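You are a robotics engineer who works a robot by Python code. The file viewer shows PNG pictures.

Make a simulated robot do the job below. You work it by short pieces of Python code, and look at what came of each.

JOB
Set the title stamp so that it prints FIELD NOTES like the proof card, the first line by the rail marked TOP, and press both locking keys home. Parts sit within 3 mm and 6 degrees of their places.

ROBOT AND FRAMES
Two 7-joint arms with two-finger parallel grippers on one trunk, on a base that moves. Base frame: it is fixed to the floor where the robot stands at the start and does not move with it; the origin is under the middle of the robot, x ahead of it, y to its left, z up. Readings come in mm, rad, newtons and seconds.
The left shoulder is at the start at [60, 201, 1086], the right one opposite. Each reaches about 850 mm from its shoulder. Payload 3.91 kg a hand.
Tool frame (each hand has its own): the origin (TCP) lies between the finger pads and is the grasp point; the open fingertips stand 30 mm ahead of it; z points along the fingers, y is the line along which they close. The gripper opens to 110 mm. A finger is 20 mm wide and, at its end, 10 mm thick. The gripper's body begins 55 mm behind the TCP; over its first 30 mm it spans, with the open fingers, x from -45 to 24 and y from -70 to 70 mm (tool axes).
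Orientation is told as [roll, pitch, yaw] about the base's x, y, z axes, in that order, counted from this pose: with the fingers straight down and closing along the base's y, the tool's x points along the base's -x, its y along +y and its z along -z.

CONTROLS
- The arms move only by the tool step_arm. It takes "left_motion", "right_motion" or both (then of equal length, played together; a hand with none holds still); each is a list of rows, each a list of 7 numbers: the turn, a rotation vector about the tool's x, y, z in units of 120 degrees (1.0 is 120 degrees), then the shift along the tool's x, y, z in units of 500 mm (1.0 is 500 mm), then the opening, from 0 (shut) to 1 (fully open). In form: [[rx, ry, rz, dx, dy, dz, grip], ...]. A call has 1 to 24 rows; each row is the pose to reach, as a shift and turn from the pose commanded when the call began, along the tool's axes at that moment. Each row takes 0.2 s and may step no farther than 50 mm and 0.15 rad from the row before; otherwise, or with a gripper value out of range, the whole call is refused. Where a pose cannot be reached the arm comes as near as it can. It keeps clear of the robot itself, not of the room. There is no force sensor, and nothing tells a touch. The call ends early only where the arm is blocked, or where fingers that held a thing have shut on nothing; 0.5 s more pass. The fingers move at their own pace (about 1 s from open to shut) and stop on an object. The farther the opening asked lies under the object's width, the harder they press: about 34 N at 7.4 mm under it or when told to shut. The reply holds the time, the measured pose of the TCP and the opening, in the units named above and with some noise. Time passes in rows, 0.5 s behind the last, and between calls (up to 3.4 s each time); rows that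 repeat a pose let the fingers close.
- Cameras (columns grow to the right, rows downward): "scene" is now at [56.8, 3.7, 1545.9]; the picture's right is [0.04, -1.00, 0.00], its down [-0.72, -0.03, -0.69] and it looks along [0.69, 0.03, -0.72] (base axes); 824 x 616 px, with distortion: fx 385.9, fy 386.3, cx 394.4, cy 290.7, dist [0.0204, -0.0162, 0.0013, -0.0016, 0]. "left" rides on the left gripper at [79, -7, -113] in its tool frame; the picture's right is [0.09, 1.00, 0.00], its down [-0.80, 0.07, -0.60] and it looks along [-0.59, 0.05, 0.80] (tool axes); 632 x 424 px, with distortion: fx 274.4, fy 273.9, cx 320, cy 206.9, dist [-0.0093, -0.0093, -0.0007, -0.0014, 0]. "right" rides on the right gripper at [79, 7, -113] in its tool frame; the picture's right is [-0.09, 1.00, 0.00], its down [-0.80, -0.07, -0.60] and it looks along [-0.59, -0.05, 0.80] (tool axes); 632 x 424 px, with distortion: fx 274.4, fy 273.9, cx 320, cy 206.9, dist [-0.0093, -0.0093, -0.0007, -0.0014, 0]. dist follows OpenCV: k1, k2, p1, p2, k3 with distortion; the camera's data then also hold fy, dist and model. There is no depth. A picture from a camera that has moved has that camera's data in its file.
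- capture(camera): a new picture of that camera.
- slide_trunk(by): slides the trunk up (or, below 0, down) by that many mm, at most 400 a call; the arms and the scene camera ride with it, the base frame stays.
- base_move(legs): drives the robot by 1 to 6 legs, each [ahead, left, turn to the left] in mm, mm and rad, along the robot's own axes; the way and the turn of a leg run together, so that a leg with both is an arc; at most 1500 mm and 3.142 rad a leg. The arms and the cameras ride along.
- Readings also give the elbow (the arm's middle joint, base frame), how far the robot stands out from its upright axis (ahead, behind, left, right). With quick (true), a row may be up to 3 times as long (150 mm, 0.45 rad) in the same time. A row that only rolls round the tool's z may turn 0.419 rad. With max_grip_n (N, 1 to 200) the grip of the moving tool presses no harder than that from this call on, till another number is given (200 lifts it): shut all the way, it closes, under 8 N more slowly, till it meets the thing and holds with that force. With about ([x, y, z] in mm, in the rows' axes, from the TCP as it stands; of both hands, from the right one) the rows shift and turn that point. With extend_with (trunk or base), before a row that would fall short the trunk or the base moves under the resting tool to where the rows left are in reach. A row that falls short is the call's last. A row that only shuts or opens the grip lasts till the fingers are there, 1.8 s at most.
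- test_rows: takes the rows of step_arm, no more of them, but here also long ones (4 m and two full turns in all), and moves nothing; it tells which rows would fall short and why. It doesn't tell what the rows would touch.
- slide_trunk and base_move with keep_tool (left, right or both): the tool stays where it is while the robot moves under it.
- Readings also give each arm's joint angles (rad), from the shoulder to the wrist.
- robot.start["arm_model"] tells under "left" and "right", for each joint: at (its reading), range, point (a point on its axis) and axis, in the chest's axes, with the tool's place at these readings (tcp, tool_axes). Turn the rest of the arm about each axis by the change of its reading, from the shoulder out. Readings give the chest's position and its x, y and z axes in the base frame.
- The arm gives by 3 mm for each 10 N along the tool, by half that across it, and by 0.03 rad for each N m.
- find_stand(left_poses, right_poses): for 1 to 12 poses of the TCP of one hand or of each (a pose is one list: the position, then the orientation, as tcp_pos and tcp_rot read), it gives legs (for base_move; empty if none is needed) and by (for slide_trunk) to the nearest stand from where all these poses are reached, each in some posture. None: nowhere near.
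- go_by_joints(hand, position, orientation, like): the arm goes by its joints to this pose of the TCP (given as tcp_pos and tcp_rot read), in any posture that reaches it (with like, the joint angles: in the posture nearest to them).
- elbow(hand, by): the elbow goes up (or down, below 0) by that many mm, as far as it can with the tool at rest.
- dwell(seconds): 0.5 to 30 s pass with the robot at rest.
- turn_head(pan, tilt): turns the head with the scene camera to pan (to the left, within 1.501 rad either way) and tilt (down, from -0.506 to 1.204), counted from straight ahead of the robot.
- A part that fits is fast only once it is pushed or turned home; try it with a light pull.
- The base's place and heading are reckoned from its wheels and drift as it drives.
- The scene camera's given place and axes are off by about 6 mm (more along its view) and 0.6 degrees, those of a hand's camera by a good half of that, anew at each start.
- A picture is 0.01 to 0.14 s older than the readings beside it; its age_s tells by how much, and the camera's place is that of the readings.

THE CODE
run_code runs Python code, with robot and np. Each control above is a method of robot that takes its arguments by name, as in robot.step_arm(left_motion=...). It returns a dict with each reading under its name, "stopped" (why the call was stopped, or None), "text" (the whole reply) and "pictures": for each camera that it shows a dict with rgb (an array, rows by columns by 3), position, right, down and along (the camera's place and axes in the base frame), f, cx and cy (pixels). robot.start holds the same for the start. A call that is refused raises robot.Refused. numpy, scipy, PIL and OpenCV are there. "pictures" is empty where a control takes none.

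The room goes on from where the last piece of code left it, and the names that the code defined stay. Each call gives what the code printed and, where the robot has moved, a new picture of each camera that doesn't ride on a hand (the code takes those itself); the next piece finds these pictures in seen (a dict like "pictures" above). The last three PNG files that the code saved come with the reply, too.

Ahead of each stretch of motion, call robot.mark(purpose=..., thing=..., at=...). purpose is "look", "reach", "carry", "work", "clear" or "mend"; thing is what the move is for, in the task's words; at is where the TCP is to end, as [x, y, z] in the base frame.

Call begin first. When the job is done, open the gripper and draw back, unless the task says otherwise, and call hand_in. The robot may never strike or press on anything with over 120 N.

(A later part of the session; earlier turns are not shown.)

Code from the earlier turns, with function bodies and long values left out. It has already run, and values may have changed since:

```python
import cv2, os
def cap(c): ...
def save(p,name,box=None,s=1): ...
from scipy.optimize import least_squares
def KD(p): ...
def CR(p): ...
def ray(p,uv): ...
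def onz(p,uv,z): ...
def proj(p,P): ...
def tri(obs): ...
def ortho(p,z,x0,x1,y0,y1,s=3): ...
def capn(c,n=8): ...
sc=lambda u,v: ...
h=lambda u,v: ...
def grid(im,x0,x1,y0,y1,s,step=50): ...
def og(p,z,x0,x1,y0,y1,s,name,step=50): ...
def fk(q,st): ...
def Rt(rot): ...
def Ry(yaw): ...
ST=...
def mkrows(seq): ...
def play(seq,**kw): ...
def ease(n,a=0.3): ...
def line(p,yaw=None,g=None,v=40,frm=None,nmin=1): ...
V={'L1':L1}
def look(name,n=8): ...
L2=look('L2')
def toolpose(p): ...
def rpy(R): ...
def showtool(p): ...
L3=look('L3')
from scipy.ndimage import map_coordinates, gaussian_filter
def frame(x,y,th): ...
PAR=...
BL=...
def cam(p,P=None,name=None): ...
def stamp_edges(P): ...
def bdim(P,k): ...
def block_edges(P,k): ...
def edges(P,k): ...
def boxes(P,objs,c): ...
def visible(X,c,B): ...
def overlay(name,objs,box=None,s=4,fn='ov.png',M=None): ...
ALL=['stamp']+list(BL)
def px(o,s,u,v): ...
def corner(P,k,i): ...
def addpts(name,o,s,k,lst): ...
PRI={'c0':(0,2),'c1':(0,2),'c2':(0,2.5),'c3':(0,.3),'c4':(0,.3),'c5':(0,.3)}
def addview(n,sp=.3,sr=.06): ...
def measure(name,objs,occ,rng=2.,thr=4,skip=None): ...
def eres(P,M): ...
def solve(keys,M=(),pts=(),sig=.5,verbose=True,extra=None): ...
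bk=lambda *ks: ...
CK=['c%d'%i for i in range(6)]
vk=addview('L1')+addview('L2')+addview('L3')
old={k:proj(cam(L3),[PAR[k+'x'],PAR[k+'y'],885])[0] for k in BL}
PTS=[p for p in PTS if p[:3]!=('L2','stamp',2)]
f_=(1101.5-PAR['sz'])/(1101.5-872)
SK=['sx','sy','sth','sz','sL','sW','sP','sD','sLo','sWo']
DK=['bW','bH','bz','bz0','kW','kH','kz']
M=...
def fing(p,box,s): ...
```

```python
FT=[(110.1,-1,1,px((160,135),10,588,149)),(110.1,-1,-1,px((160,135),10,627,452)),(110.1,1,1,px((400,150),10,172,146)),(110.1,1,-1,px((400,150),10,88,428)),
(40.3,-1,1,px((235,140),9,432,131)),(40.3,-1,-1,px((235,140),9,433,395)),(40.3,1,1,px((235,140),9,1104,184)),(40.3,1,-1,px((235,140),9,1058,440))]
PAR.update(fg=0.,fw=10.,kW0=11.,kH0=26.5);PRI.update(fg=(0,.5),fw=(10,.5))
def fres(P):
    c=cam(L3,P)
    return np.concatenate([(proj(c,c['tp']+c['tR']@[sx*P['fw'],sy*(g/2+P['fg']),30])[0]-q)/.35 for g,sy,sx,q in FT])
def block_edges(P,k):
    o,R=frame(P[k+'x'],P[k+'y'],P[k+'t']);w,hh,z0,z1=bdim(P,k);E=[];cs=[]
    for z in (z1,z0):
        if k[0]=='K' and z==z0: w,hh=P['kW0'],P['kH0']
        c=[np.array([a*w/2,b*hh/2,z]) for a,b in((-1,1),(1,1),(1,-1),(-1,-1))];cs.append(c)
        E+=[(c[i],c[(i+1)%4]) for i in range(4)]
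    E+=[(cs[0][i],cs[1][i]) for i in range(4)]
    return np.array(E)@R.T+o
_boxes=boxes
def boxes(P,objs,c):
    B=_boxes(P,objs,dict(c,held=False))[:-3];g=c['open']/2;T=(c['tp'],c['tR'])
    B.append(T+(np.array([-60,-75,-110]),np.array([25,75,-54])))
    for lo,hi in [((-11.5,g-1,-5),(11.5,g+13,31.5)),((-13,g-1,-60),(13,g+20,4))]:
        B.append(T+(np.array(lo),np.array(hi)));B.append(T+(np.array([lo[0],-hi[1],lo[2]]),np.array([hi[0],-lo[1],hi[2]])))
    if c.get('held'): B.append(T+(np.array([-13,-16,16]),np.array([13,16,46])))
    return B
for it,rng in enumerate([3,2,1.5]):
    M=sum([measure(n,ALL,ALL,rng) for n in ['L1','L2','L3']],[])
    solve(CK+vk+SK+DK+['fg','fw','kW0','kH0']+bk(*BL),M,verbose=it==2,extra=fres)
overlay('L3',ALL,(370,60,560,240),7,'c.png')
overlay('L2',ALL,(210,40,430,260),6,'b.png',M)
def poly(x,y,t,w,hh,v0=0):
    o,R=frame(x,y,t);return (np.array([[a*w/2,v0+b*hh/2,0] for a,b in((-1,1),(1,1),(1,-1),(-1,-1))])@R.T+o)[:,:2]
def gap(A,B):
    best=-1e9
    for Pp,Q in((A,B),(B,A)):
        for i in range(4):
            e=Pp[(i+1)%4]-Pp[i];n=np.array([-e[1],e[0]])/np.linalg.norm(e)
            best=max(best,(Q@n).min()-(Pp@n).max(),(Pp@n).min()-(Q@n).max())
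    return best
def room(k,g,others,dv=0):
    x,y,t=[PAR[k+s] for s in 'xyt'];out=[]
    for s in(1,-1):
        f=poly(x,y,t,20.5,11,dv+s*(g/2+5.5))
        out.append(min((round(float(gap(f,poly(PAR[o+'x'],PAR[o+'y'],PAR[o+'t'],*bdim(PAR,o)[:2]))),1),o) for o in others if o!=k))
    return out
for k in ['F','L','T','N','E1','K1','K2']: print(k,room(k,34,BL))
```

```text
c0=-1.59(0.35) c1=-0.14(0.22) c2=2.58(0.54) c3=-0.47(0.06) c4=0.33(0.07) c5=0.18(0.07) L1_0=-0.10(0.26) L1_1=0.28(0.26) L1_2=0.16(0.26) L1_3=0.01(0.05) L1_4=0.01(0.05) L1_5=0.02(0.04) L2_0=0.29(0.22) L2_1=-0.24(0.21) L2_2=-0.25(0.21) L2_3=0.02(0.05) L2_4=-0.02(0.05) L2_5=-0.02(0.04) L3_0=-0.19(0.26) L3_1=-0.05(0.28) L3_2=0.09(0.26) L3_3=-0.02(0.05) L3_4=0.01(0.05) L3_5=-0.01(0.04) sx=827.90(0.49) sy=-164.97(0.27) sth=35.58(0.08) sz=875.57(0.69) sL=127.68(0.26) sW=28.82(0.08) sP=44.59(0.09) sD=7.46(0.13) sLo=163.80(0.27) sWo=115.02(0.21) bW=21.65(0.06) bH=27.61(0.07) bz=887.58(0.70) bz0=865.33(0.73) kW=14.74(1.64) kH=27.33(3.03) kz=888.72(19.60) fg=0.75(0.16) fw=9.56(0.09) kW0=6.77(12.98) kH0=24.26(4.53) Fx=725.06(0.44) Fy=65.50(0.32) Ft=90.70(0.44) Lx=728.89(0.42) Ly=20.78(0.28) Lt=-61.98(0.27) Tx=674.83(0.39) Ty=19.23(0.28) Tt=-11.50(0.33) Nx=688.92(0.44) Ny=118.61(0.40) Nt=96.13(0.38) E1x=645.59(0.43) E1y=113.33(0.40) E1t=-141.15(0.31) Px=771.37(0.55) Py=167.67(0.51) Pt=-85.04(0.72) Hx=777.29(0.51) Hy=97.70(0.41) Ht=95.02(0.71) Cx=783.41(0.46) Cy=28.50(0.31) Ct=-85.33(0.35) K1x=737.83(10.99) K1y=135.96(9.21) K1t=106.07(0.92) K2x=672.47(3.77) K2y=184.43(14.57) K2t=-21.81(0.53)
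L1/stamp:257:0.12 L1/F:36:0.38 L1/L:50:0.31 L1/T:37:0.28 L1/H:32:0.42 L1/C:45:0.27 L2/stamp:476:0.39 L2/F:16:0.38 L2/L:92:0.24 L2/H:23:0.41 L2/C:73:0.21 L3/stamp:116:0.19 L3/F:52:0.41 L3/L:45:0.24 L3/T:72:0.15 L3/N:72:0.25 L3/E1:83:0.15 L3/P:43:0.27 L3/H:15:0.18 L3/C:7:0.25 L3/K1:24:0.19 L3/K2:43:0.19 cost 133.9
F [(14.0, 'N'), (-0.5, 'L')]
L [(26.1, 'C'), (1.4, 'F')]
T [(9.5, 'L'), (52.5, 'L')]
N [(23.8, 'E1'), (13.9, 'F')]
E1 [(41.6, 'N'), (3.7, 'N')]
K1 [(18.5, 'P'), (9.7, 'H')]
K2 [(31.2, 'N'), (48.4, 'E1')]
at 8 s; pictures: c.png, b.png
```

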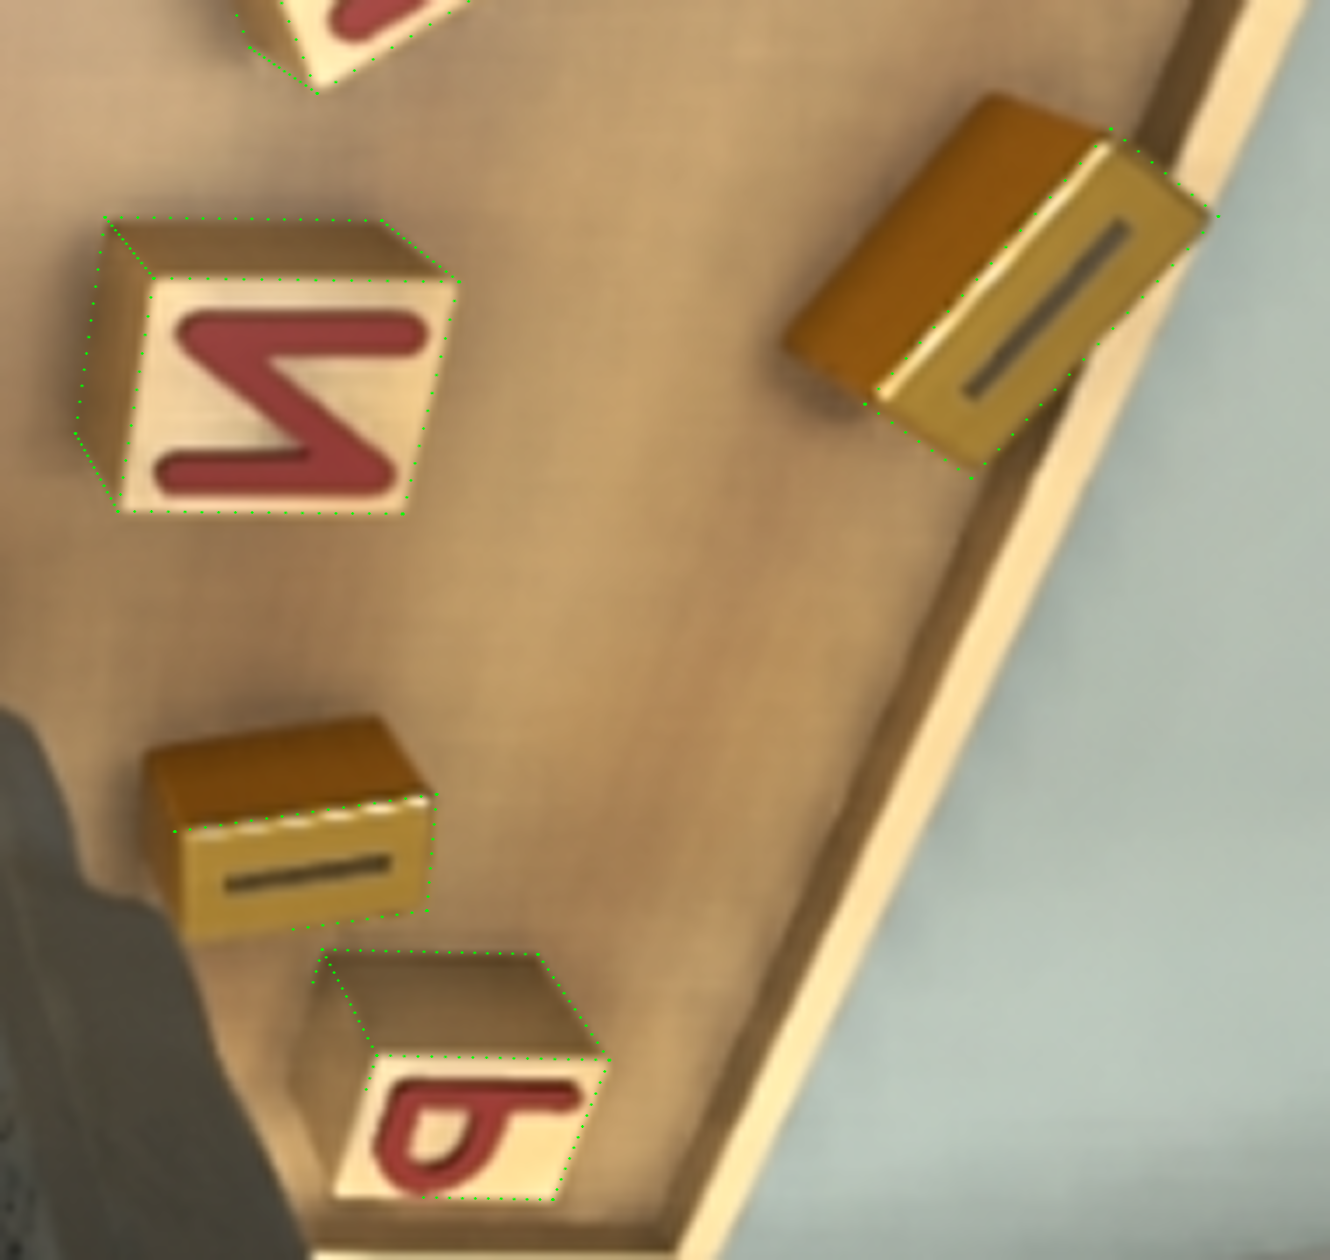

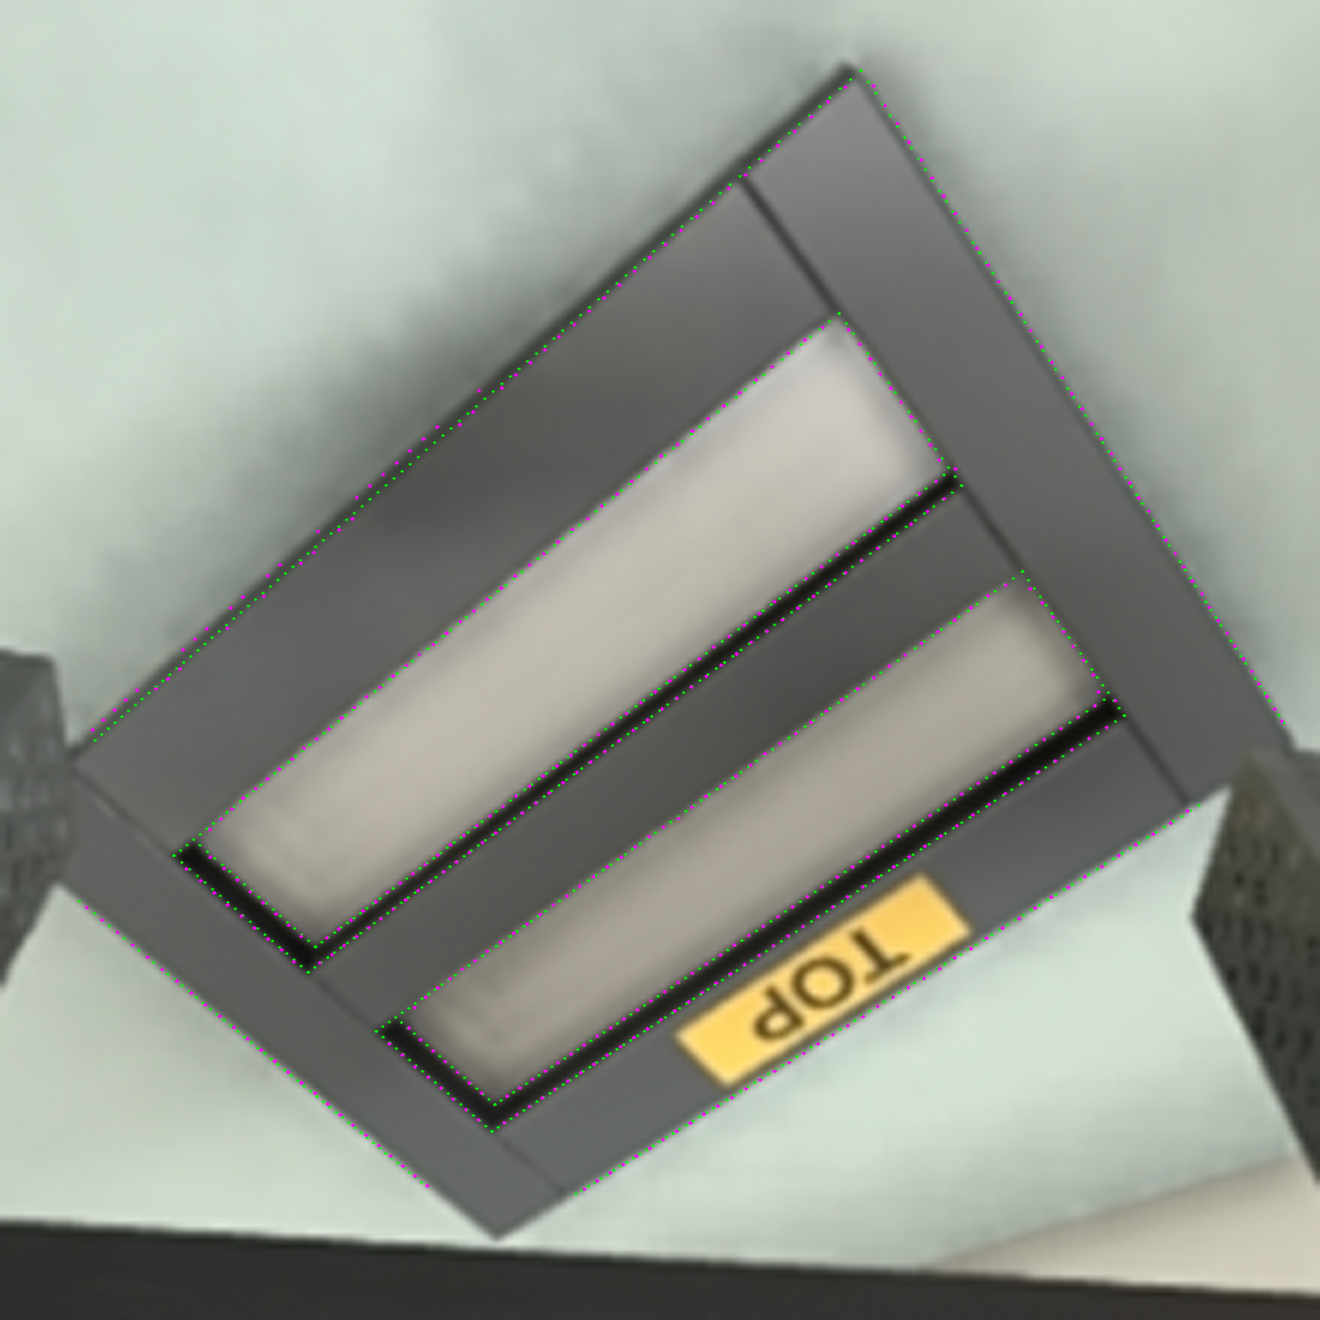

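```python
PAR.update(kz=887.6,kW0=12,kH0=26)
def vdir(t): return np.array([np.cos(np.radians(t)),np.sin(np.radians(t)),0])
def bpos(k,z): return np.array([PAR[k+'x'],PAR[k+'y'],z])
tg=bpos('F',923)+1.5*vdir(PAR['Ft'])
robot.mark(purpose='reach',thing='letter block F',at=[float(tg[0]),float(tg[1]),906])
play(line(tg,PAR['Ft']-90,34,nmin=3))
p=look('L4');showtool(p);k4=addview('L4')
for rng in (3,1.5):
    M4=measure('L4',ALL,ALL,rng);solve(k4,M4)
c=cam(p,PAR,'L4');print(c['tp'],rpy(c['tR']))
overlay('L4',ALL,(170,20,560,280),4,'c.png')
```

```text
t 8.7 n 3 cmd [725.04  67.   923.  ] 0.7 | meas [724.9, 66.8, 924.6] [-0.06 -0.11  0.8 ] open 34.4 q [0.625, 0.538, -0.209, 1.468, -0.173, 0.897, -0.433]  
tool by camera [726.44  67.5  924.08] [ 0.04 -0.12  0.81]
L4_0=-0.26(0.04) L4_1=-0.53(0.03) L4_2=-0.74(0.04) L4_3=-0.08(0.02) L4_4=-0.05(0.04) L4_5=-0.02(0.02)
L4/stamp:56:0.34 L4/F:68:0.73 L4/L:58:0.68 L4/T:101:1.12 L4/N:95:1.14 L4/E1:64:2.04 L4/P:66:0.63 L4/H:10:0.72 L4/K1:32:0.52 L4/K2:57:0.77 cost 177.5
L4_0=-0.24(0.04) L4_1=-0.52(0.03) L4_2=-0.74(0.04) L4_3=-0.08(0.02) L4_4=-0.03(0.04) L4_5=-0.04(0.02)
L4/stamp:55:0.16 L4/F:63:0.40 L4/L:58:0.27 L4/T:101:0.29 L4/N:96:0.31 L4/E1:64:0.25 L4/P:66:0.38 L4/H:8:0.18 L4/K1:33:0.46 L4/K2:58:0.60 cost 89.8
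[726.2   66.98 923.34] [-0.04 -0.16  0.77]
at 9 s; pictures: scene, c.png
```

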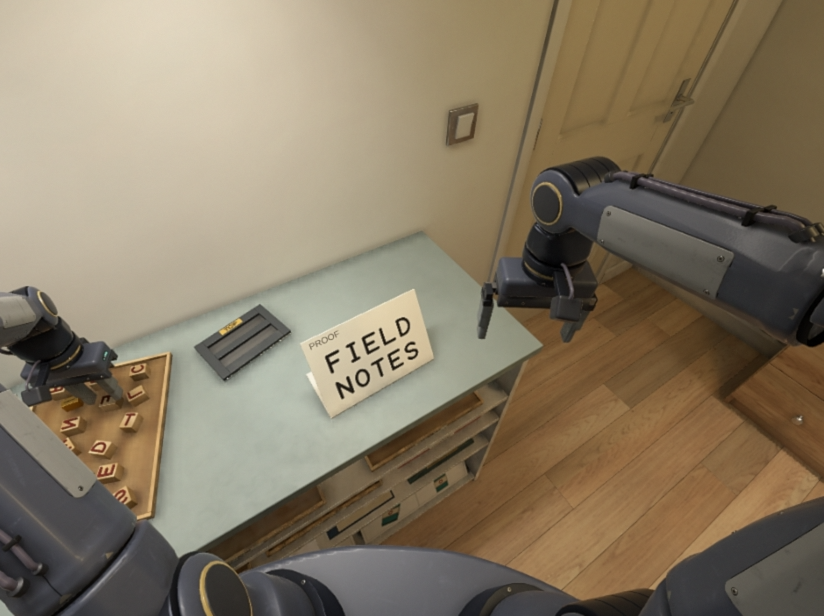

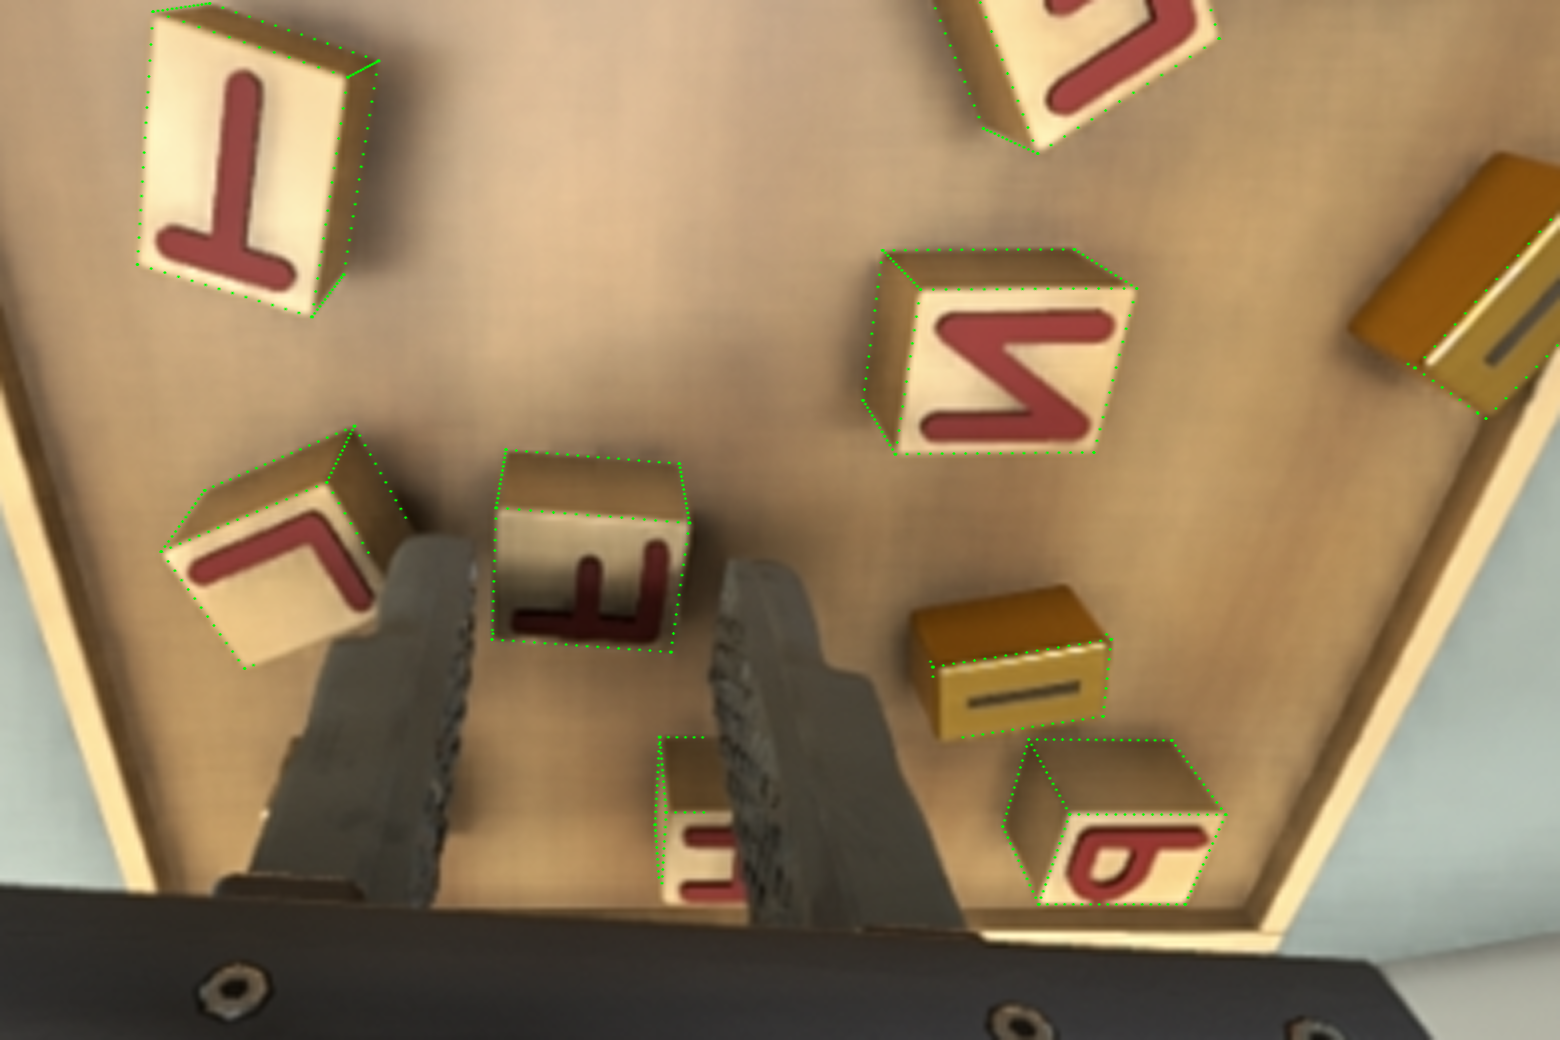

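```python
a=np.array([724.2,67.2,905.8]);b=np.array([724.2,65.7,905.8])
play(line(a,nmin=3)+[(b,ST['yaw'],0),(b,ST['yaw'],0)],max_grip_n=20)
p=look('L5');showtool(p);k5=addview('L5',.5,.1)
oth=[k for k in ALL if k!='F']
for rng in (3,1.5):
    M5=measure('L5',oth,ALL,rng);solve(k5,M5,verbose=rng<2)
c=cam(p,PAR,'L5');print(c['tp'],rpy(c['tR']))
overlay('L5',ALL,(170,20,560,280),4,'c.png')
```

```text
t 9.9 n 5 cmd [724.2  65.7 905.8] 0.7 | meas [723.1, 64.7, 906.5] [-0.11  0.11  0.74] open 27.1 q [0.635, 0.569, -0.209, 1.48, -0.169, 0.857, -0.433]  
tool by camera [723.77  66.39 905.09] [-0.09  0.07  0.71]
L5_0=1.01(0.03) L5_1=-0.78(0.03) L5_2=0.30(0.03) L5_3=0.01(0.02) L5_4=-0.07(0.04) L5_5=0.10(0.02)
L5/stamp:36:0.06 L5/L:63:0.33 L5/T:104:0.29 L5/N:98:0.27 L5/E1:77:0.25 L5/P:42:0.45 L5/H:2:0.34 L5/K1:38:0.28 L5/K2:62:0.32 cost 58.5
[724.78  65.61 905.39] [-0.09  0.    0.81]
at 10 s; pictures: scene, c.png
```

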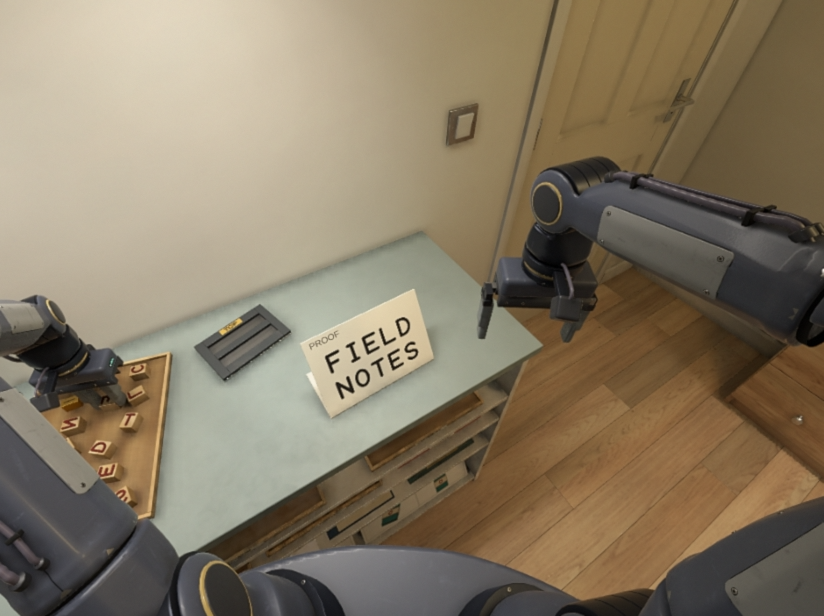

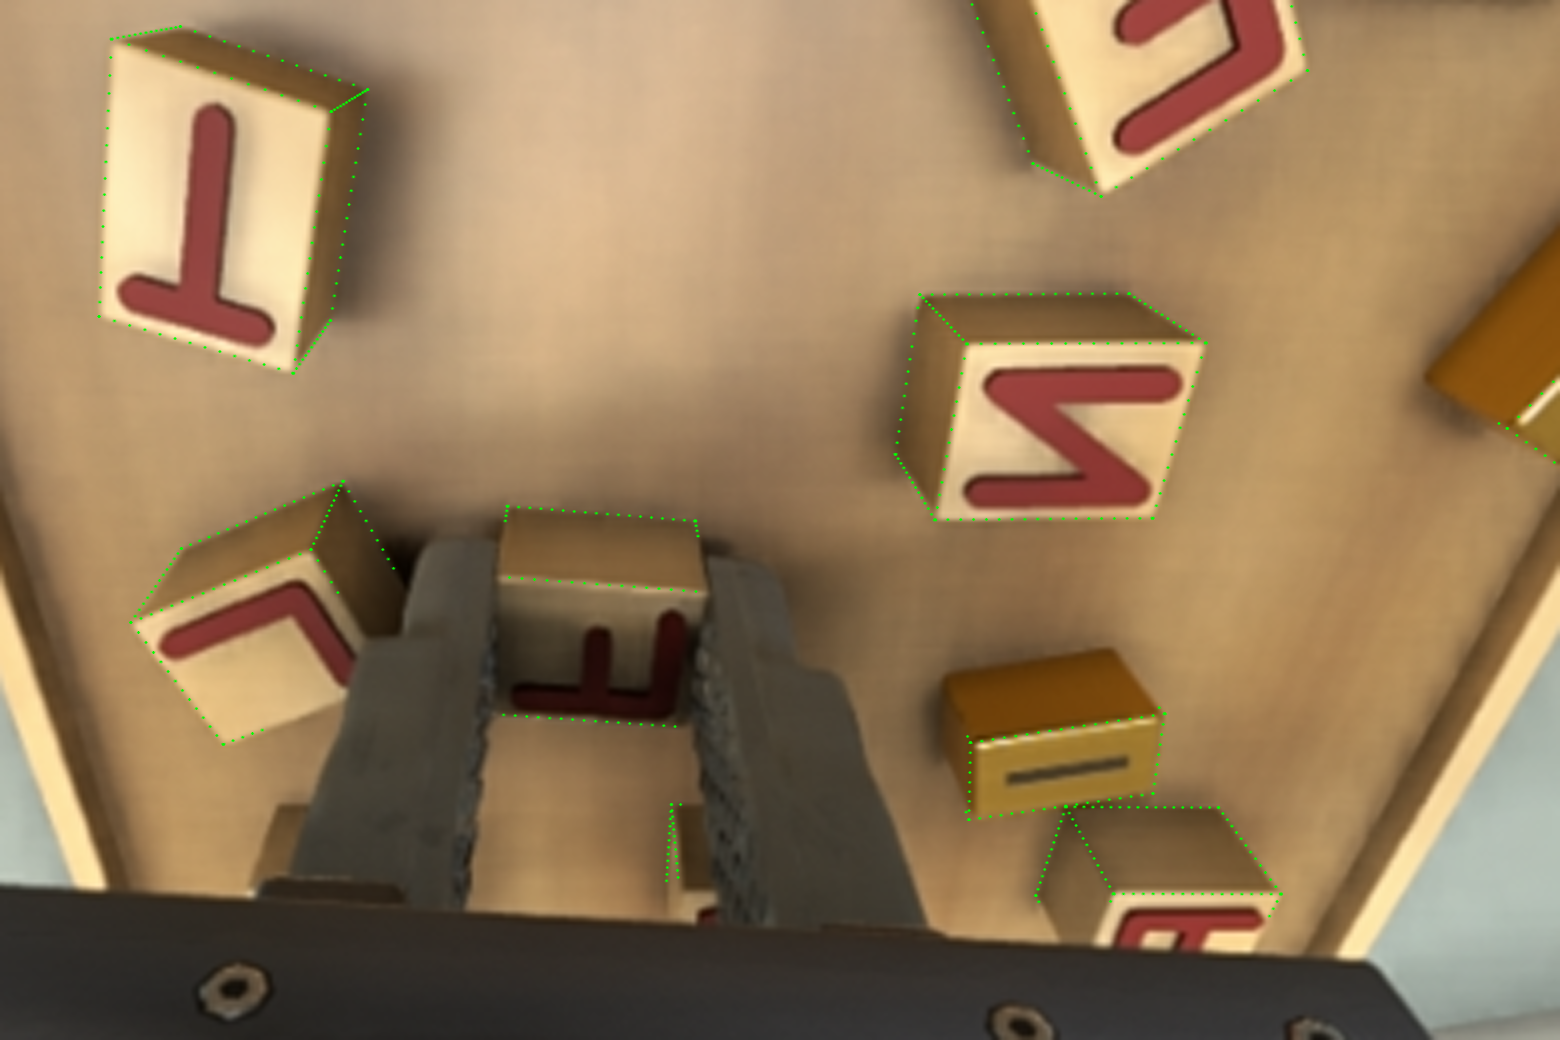

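```python
def spos(u,line_,z,dv=0):
    o,R=frame(PAR['sx'],PAR['sy'],PAR['sth']);return o+R@[u,(1 if line_==1 else -1)*PAR['sP']/2+dv,z]
def suv(p):
    o,R=frame(PAR['sx'],PAR['sy'],PAR['sth']);return R.T@(np.array(p)-o)
def arch(p1,yaw1,g1=None,zc=938,zt=952,frm=None,v=45):
    p0,y0,g0=frm or (ST['p'],ST['yaw'],ST['g']);p1=np.array(p1,float);g1=g0 if g1 is None else g1
    seq=[]
    if p0[2]<zc-1:
        seq=[(np.r_[p0[:2],p0[2]+(zc-p0[2])*f],y0,g0) for f in (.35,1)]
    za=max(p0[2],zc);zb=max(p1[2],zc)
    n=max(4,int(np.ceil(max(np.linalg.norm((p1-p0)[:2])/v,abs(yaw1-y0)/8.4)/0.75)))
    for i,s in enumerate(ease(n,.25)):
        t=(i+1)/n;zl=za+(zb-za)*t
        seq.append((np.r_[p0[:2]+(p1-p0)[:2]*s,zl+max(0,zt-zl)*min(1,2.2*np.sin(np.pi*t))],y0+(yaw1-y0)*s,g1))
    if p1[2]<zb-1: seq+=[(np.r_[p1[:2],zb+(p1[2]-zb)*f],yaw1,g1) for f in (.6,1)]
    return seq
tg=spos(PAR['sL']/2-10.8-2,1,921)
robot.mark(purpose='carry',thing='letter block F',at=[float(v) for v in spos(PAR['sL']/2-11.5,1,908.5)])
play(arch(tg,PAR['sth']-90))
p=look('L6');p['held']=True;showtool(p);k6=addview('L6',.6,.1)
TR=[k for k in BL if k!='F']
for rng in (4,2,1.5):
    M6=measure('L6',['stamp'],['stamp'],rng);solve(k6,M6,verbose=rng<2)
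c=cam(p,PAR,'L6');print(c['tp'],rpy(c['tR']),suv(c['tp']))
overlay('L6',['stamp'],(100,0,500,280),4,'c.png',M6)
```

```text
t 12.8 n 13 cmd [ 875.73 -193.51  921.  ] -54.42 | meas [873.6, -193.5, 920.8] [  0.06  -0.11 -54.49] open 26.7 q [0.218, 0.892, 0.009, 1.098, -0.391, 1.101, -0.74]  
tool by camera [ 873.25 -192.76  920.2 ] [  0.03  -0.29 -54.36]
L6_0=-0.07(0.10) L6_1=-1.27(0.16) L6_2=-1.25(0.09) L6_3=-0.10(0.08) L6_4=-0.09(0.08) L6_5=-0.12(0.04)
L6/stamp:363:0.37 cost 55.9
[ 873.18 -194.03  918.95] [  0.05  -0.42 -54.48] [ 49.98  19.92 918.95]
at 13 s; pictures: scene, c.png
```

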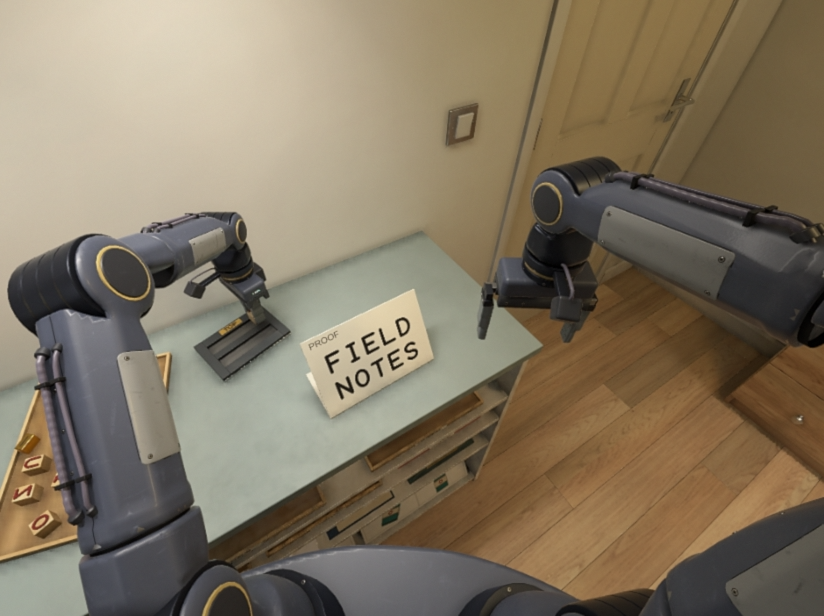

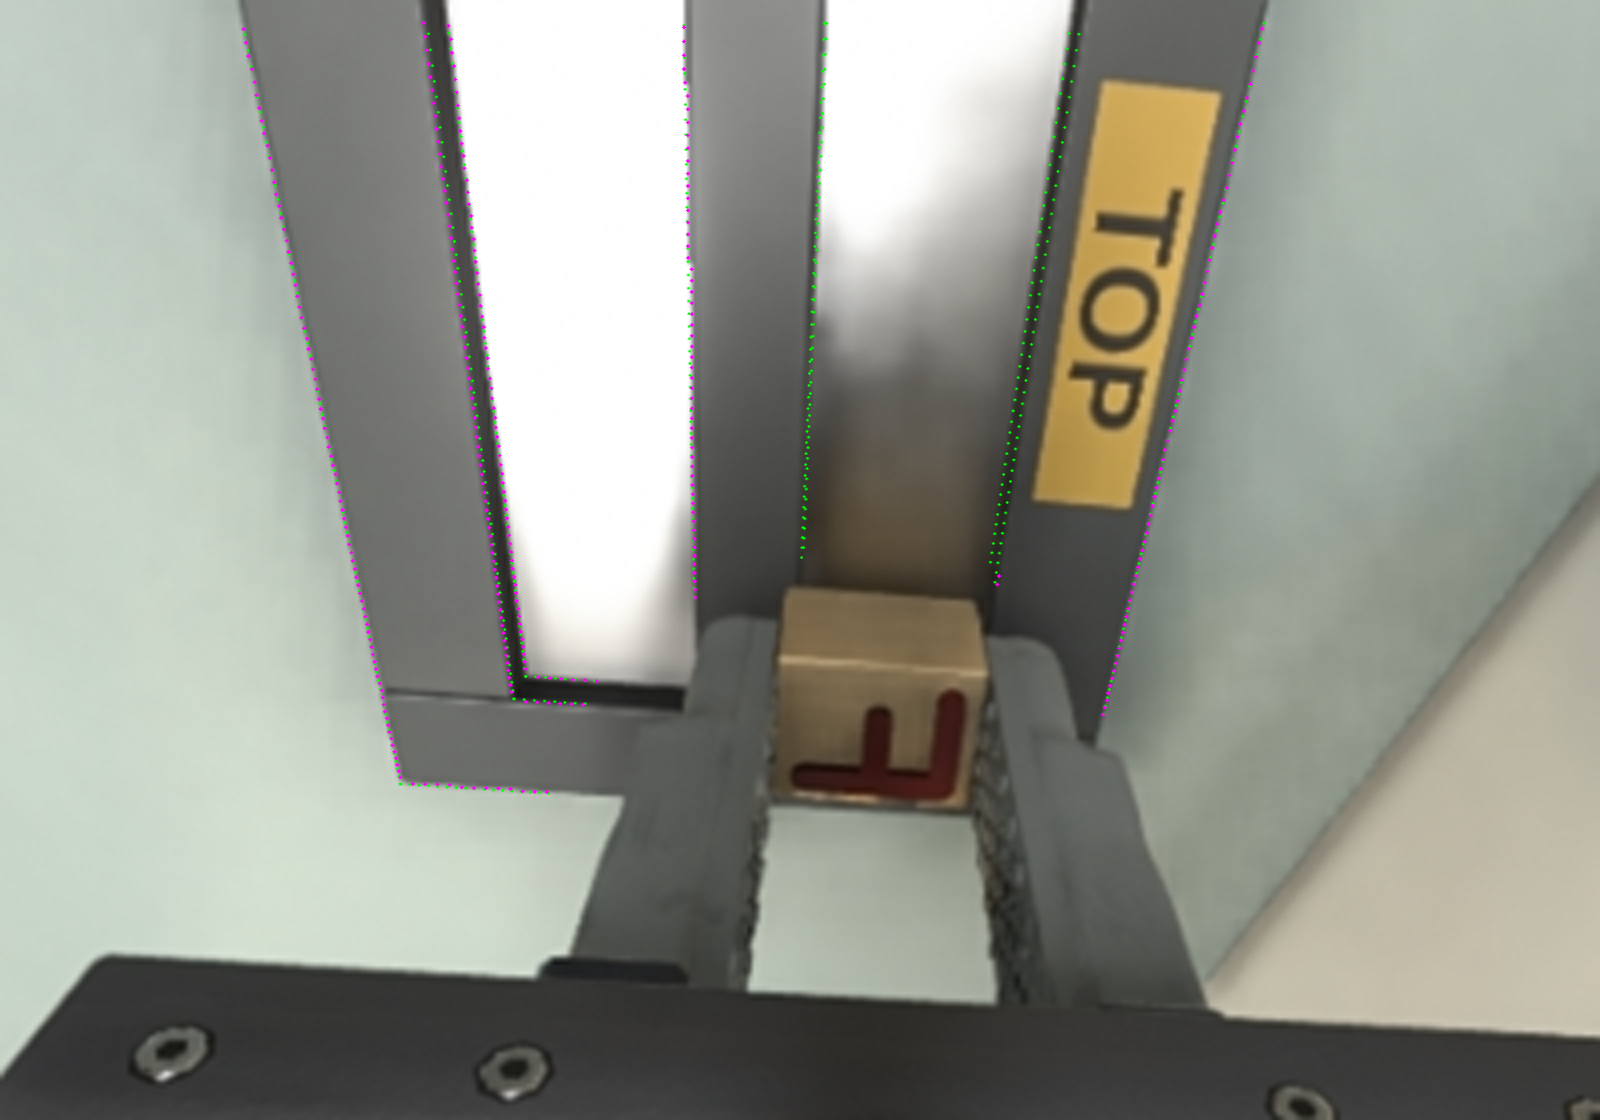

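```python
_b2=boxes
def boxes(P,objs,c):
    Q=dict(P,kW=min(P['kW'],P['kW0'])-.3,kH=min(P['kH'],P['kH0'])-.3);return _b2(Q,objs,c)
VW={n:ALL for n in ['L1','L2','L3','L4','L5']};VW['L6']=['stamp']
vk=sum([addview(n,.6,.1) for n in VW],[])
for it,rng in enumerate([2.5,1.5]):
    MM={n:measure(n,o,o,rng) for n,o in VW.items()};M=sum(MM.values(),[])
    solve(CK+vk+SK+DK+['fg','fw','kW0','kH0']+bk(*BL),M,verbose=it==1,extra=fres)
c=cam(p,PAR,'L6');print(c['tp'],rpy(c['tR']),suv(c['tp']))
c5=cam(V['L5'],PAR,'L5');print('F in tool',c5['tR'].T@(bpos('F',PAR['bz0'])-c5['tp']))
overlay('L4',ALL,(370,40,632,220),6,'c.png')
def crop(p,box,s,gam=1): return (255*(cv2.resize(p['rgb'][box[1]:box[3],box[0]:box[2]],None,fx=s,fy=s,interpolation=cv2.INTER_CUBIC)/255.)**gam).astype(np.uint8)
save(np.hstack([crop(V['L5'],(280,130,360,215),10,.7),crop(V['L6'],(280,130,360,215),10,.7)]),'a.png')
```

```text
c0=-1.55(0.32) c1=-0.18(0.21) c2=2.84(0.51) c3=-0.46(0.06) c4=0.27(0.06) c5=0.13(0.07) L1_0=-0.07(0.43) L1_1=0.76(0.45) L1_2=0.57(0.44) L1_3=0.00(0.06) L1_4=0.05(0.07) L1_5=0.04(0.05) L2_0=0.11(0.31) L2_1=0.17(0.32) L2_2=0.06(0.30) L2_3=0.06(0.06) L2_4=-0.04(0.07) L2_5=-0.01(0.05) L3_0=-0.45(0.31) L3_1=0.34(0.32) L3_2=0.31(0.29) L3_3=-0.02(0.05) L3_4=0.07(0.06) L3_5=0.03(0.04) L4_0=-0.50(0.31) L4_1=-0.19(0.32) L4_2=-0.37(0.28) L4_3=-0.05(0.05) L4_4=0.04(0.06) L4_5=-0.05(0.05) L5_0=0.75(0.31) L5_1=-0.44(0.32) L5_2=0.63(0.29) L5_3=0.03(0.05) L5_4=-0.01(0.06) L5_5=0.09(0.05) L6_0=0.17(0.40) L6_1=-0.64(0.38) L6_2=-1.18(0.30) L6_3=-0.09(0.08) L6_4=-0.04(0.08) L6_5=-0.07(0.06) sx=828.07(0.46) sy=-164.42(0.34) sth=35.70(0.08) sz=875.69(0.68) sL=127.96(0.27) sW=29.08(0.07) sP=44.67(0.10) sD=7.98(0.10) sLo=163.88(0.30) sWo=114.85(0.22) bW=21.56(0.05) bH=27.57(0.07) bz=887.64(0.68) bz0=865.37(0.70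) kW=14.95(0.07) kH=27.36(0.17) kz=884.99(0.75) fg=0.71(0.15) fw=9.56(0.09) kW0=14.31(0.56) kH0=27.23(0.19) Fx=724.76(0.44) Fy=65.95(0.34) Ft=90.79(0.27) Lx=728.76(0.42) Ly=21.16(0.30) Lt=-61.38(0.19) Tx=674.69(0.39) Ty=19.55(0.32) Tt=-11.42(0.17) Nx=688.65(0.46) Ny=118.96(0.42) Nt=96.37(0.18) E1x=645.30(0.45) E1y=113.62(0.43) E1t=-141.02(0.16) Px=770.96(0.56) Py=168.03(0.50) Pt=-85.35(0.39) Hx=777.04(0.51) Hy=98.30(0.41) Ht=95.03(0.66) Cx=783.26(0.46) Cy=29.02(0.32) Ct=-85.24(0.35) K1x=739.53(0.55) K1y=138.27(0.47) K1t=106.06(0.31) K2x=672.76(0.52) K2y=187.61(0.62) K2t=-21.60(0.22)
L1/stamp:262:0.15 L1/F:36:0.39 L1/L:50:0.34 L1/T:39:0.29 L1/H:32:0.40 L1/C:45:0.28 L2/stamp:478:0.19 L2/F:16:0.43 L2/L:92:0.33 L2/H:22:0.42 L2/C:72:0.22 L3/stamp:116:0.21 L3/F:52:0.39 L3/L:45:0.18 L3/T:71:0.15 L3/N:72:0.25 L3/E1:83:0.16 L3/P:42:0.30 L3/H:15:0.16 L3/C:7:0.26 L3/K1:43:0.32 L3/K2:60:0.27 L4/stamp:56:0.17 L4/F:67:0.43 L4/L:58:0.18 L4/T:101:0.22 L4/N:95:0.28 L4/E1:64:0.16 L4/P:66:0.36 L4/H:8:0.47 L4/K1:56:0.22 L4/K2:78:0.23 L5/stamp:37:0.08 L5/F:48:0.40 L5/L:63:0.24 L5/T:104:0.22 L5/N:97:0.23 L5/E1:77:0.17 L5/P:43:0.48 L5/H:2:0.35 L5/K1:72:0.26 L5/K2:90:0.21 L6/stamp:363:0.23 cost 268.4
[ 873.42 -193.4   919.02] [  0.01  -0.38 -54.43] [ 49.99  19.91 919.02]
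F in tool [-0.28  0.04 40.35]
at 13 s; pictures: c.png, a.png
```

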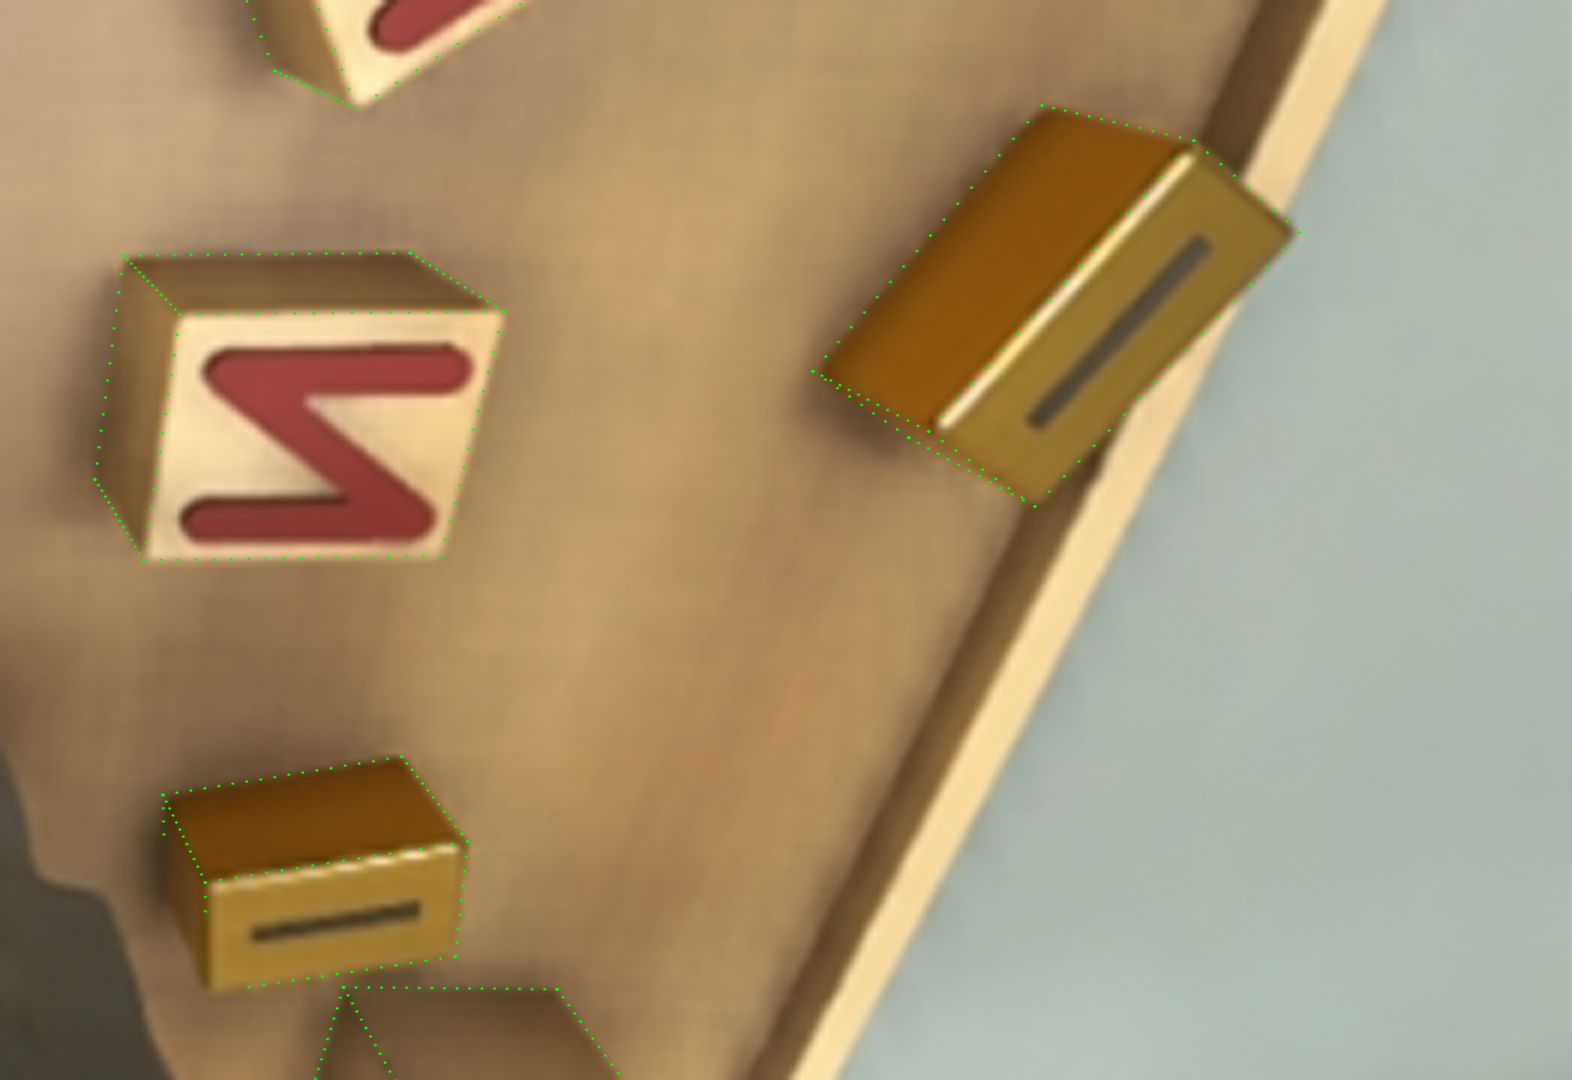

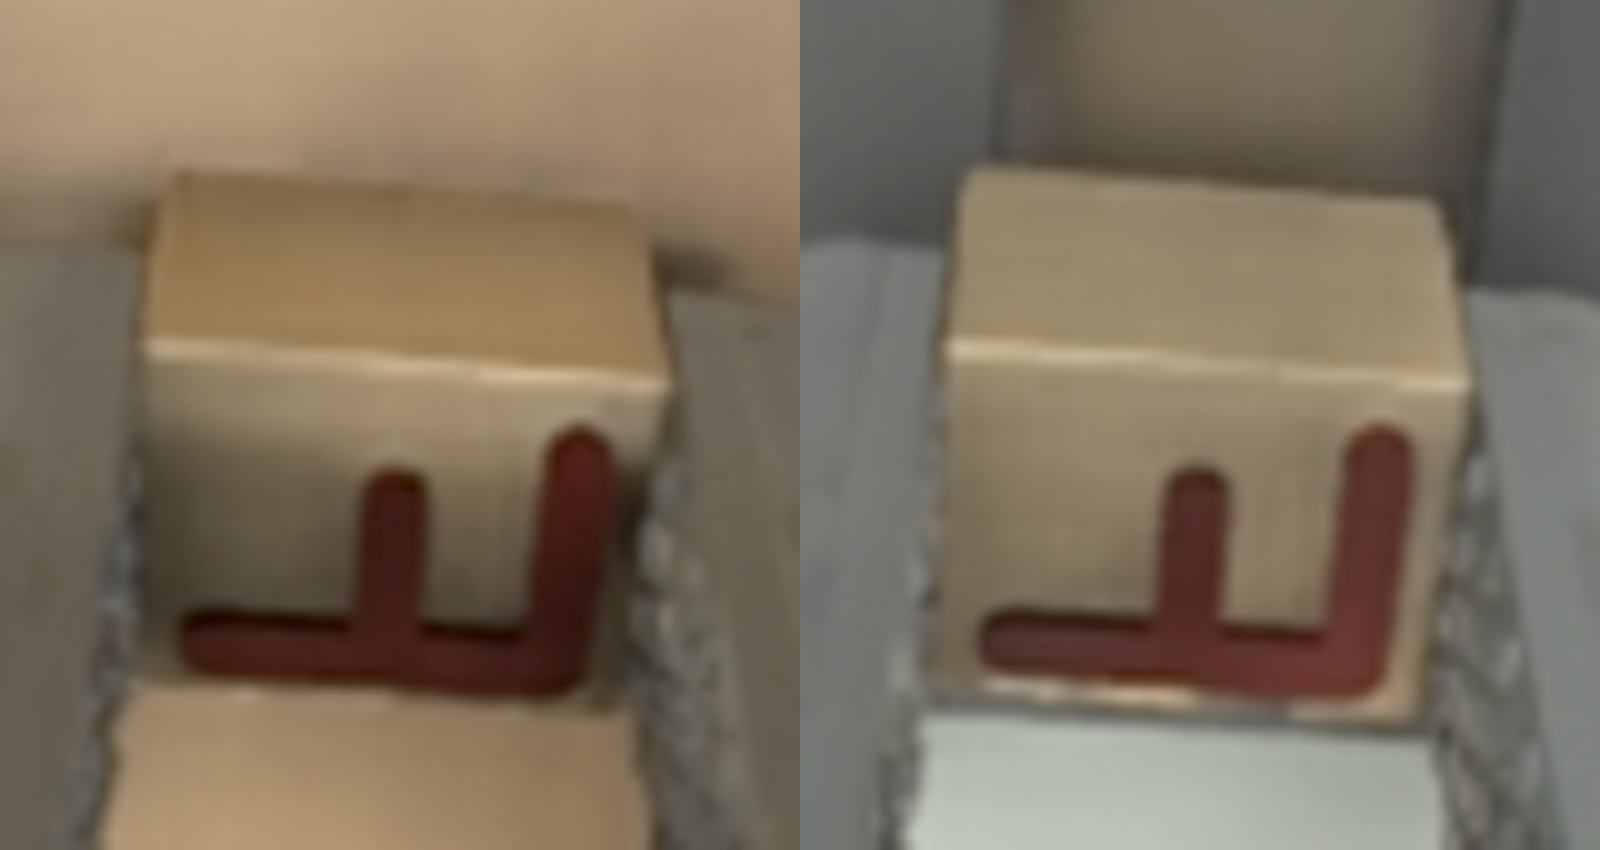

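```python
HELD=np.array([-0.25,0.04,40.35])
def heldpos(c): return c['tp']+c['tR']@HELD
NV=[6]
def slook(objs=('stamp',),held=True,show=True,rngs=(4,2,1.5)):
    NV[0]+=1;n='L%d'%NV[0];p=look(n,6);p['held']=held;ks=addview(n,.6,.1)
    for rng in rngs:
        M=measure(n,['stamp'],list(objs),rng);solve(ks,M,verbose=False)
    MM[n]=M;c=cam(p,PAR,n);e=np.concatenate(eres(PAR,M))
    print(n,'edges',len(e),'rms %.2f'%np.sqrt(np.mean(e**2)),'corr',np.array([PAR[k] for k in ks]),'tool-cmd(uvz)',suv(c['tp'])-suv(ST['p']),'rpy',rpy(c['tR']),'held uvz',suv(heldpos(c)))
    if show: overlay(n,list(objs),(100,0,500,280),4,'c.png')
    return n,c
dl=spos(52.0,1,877.2)-heldpos(c);print(dl)
play(line(ST['p']+dl,nmin=2))
n,c=slook()
```

```text
[ 2.79  0.18 -1.47]
t 13.7 n 2 cmd [ 878.52 -193.34  919.53] -54.42 | meas [877.1, -193.8, 920.6] [  0.11  -0.17 -54.43] open 26.7 q [0.218, 0.904, 0.009, 1.077, -0.389, 1.11, -0.744]  
L7 edges 379 rms 0.24 corr [-0.79 -0.38 -0.43 -0.08 -0.06  0.01] tool-cmd(uvz) [-0.71 -1.35 -1.02] rpy [ -0.    -0.27 -54.4 ] held uvz [ 52.66  22.78 878.16]
at 14 s; pictures: scene, c.png
```

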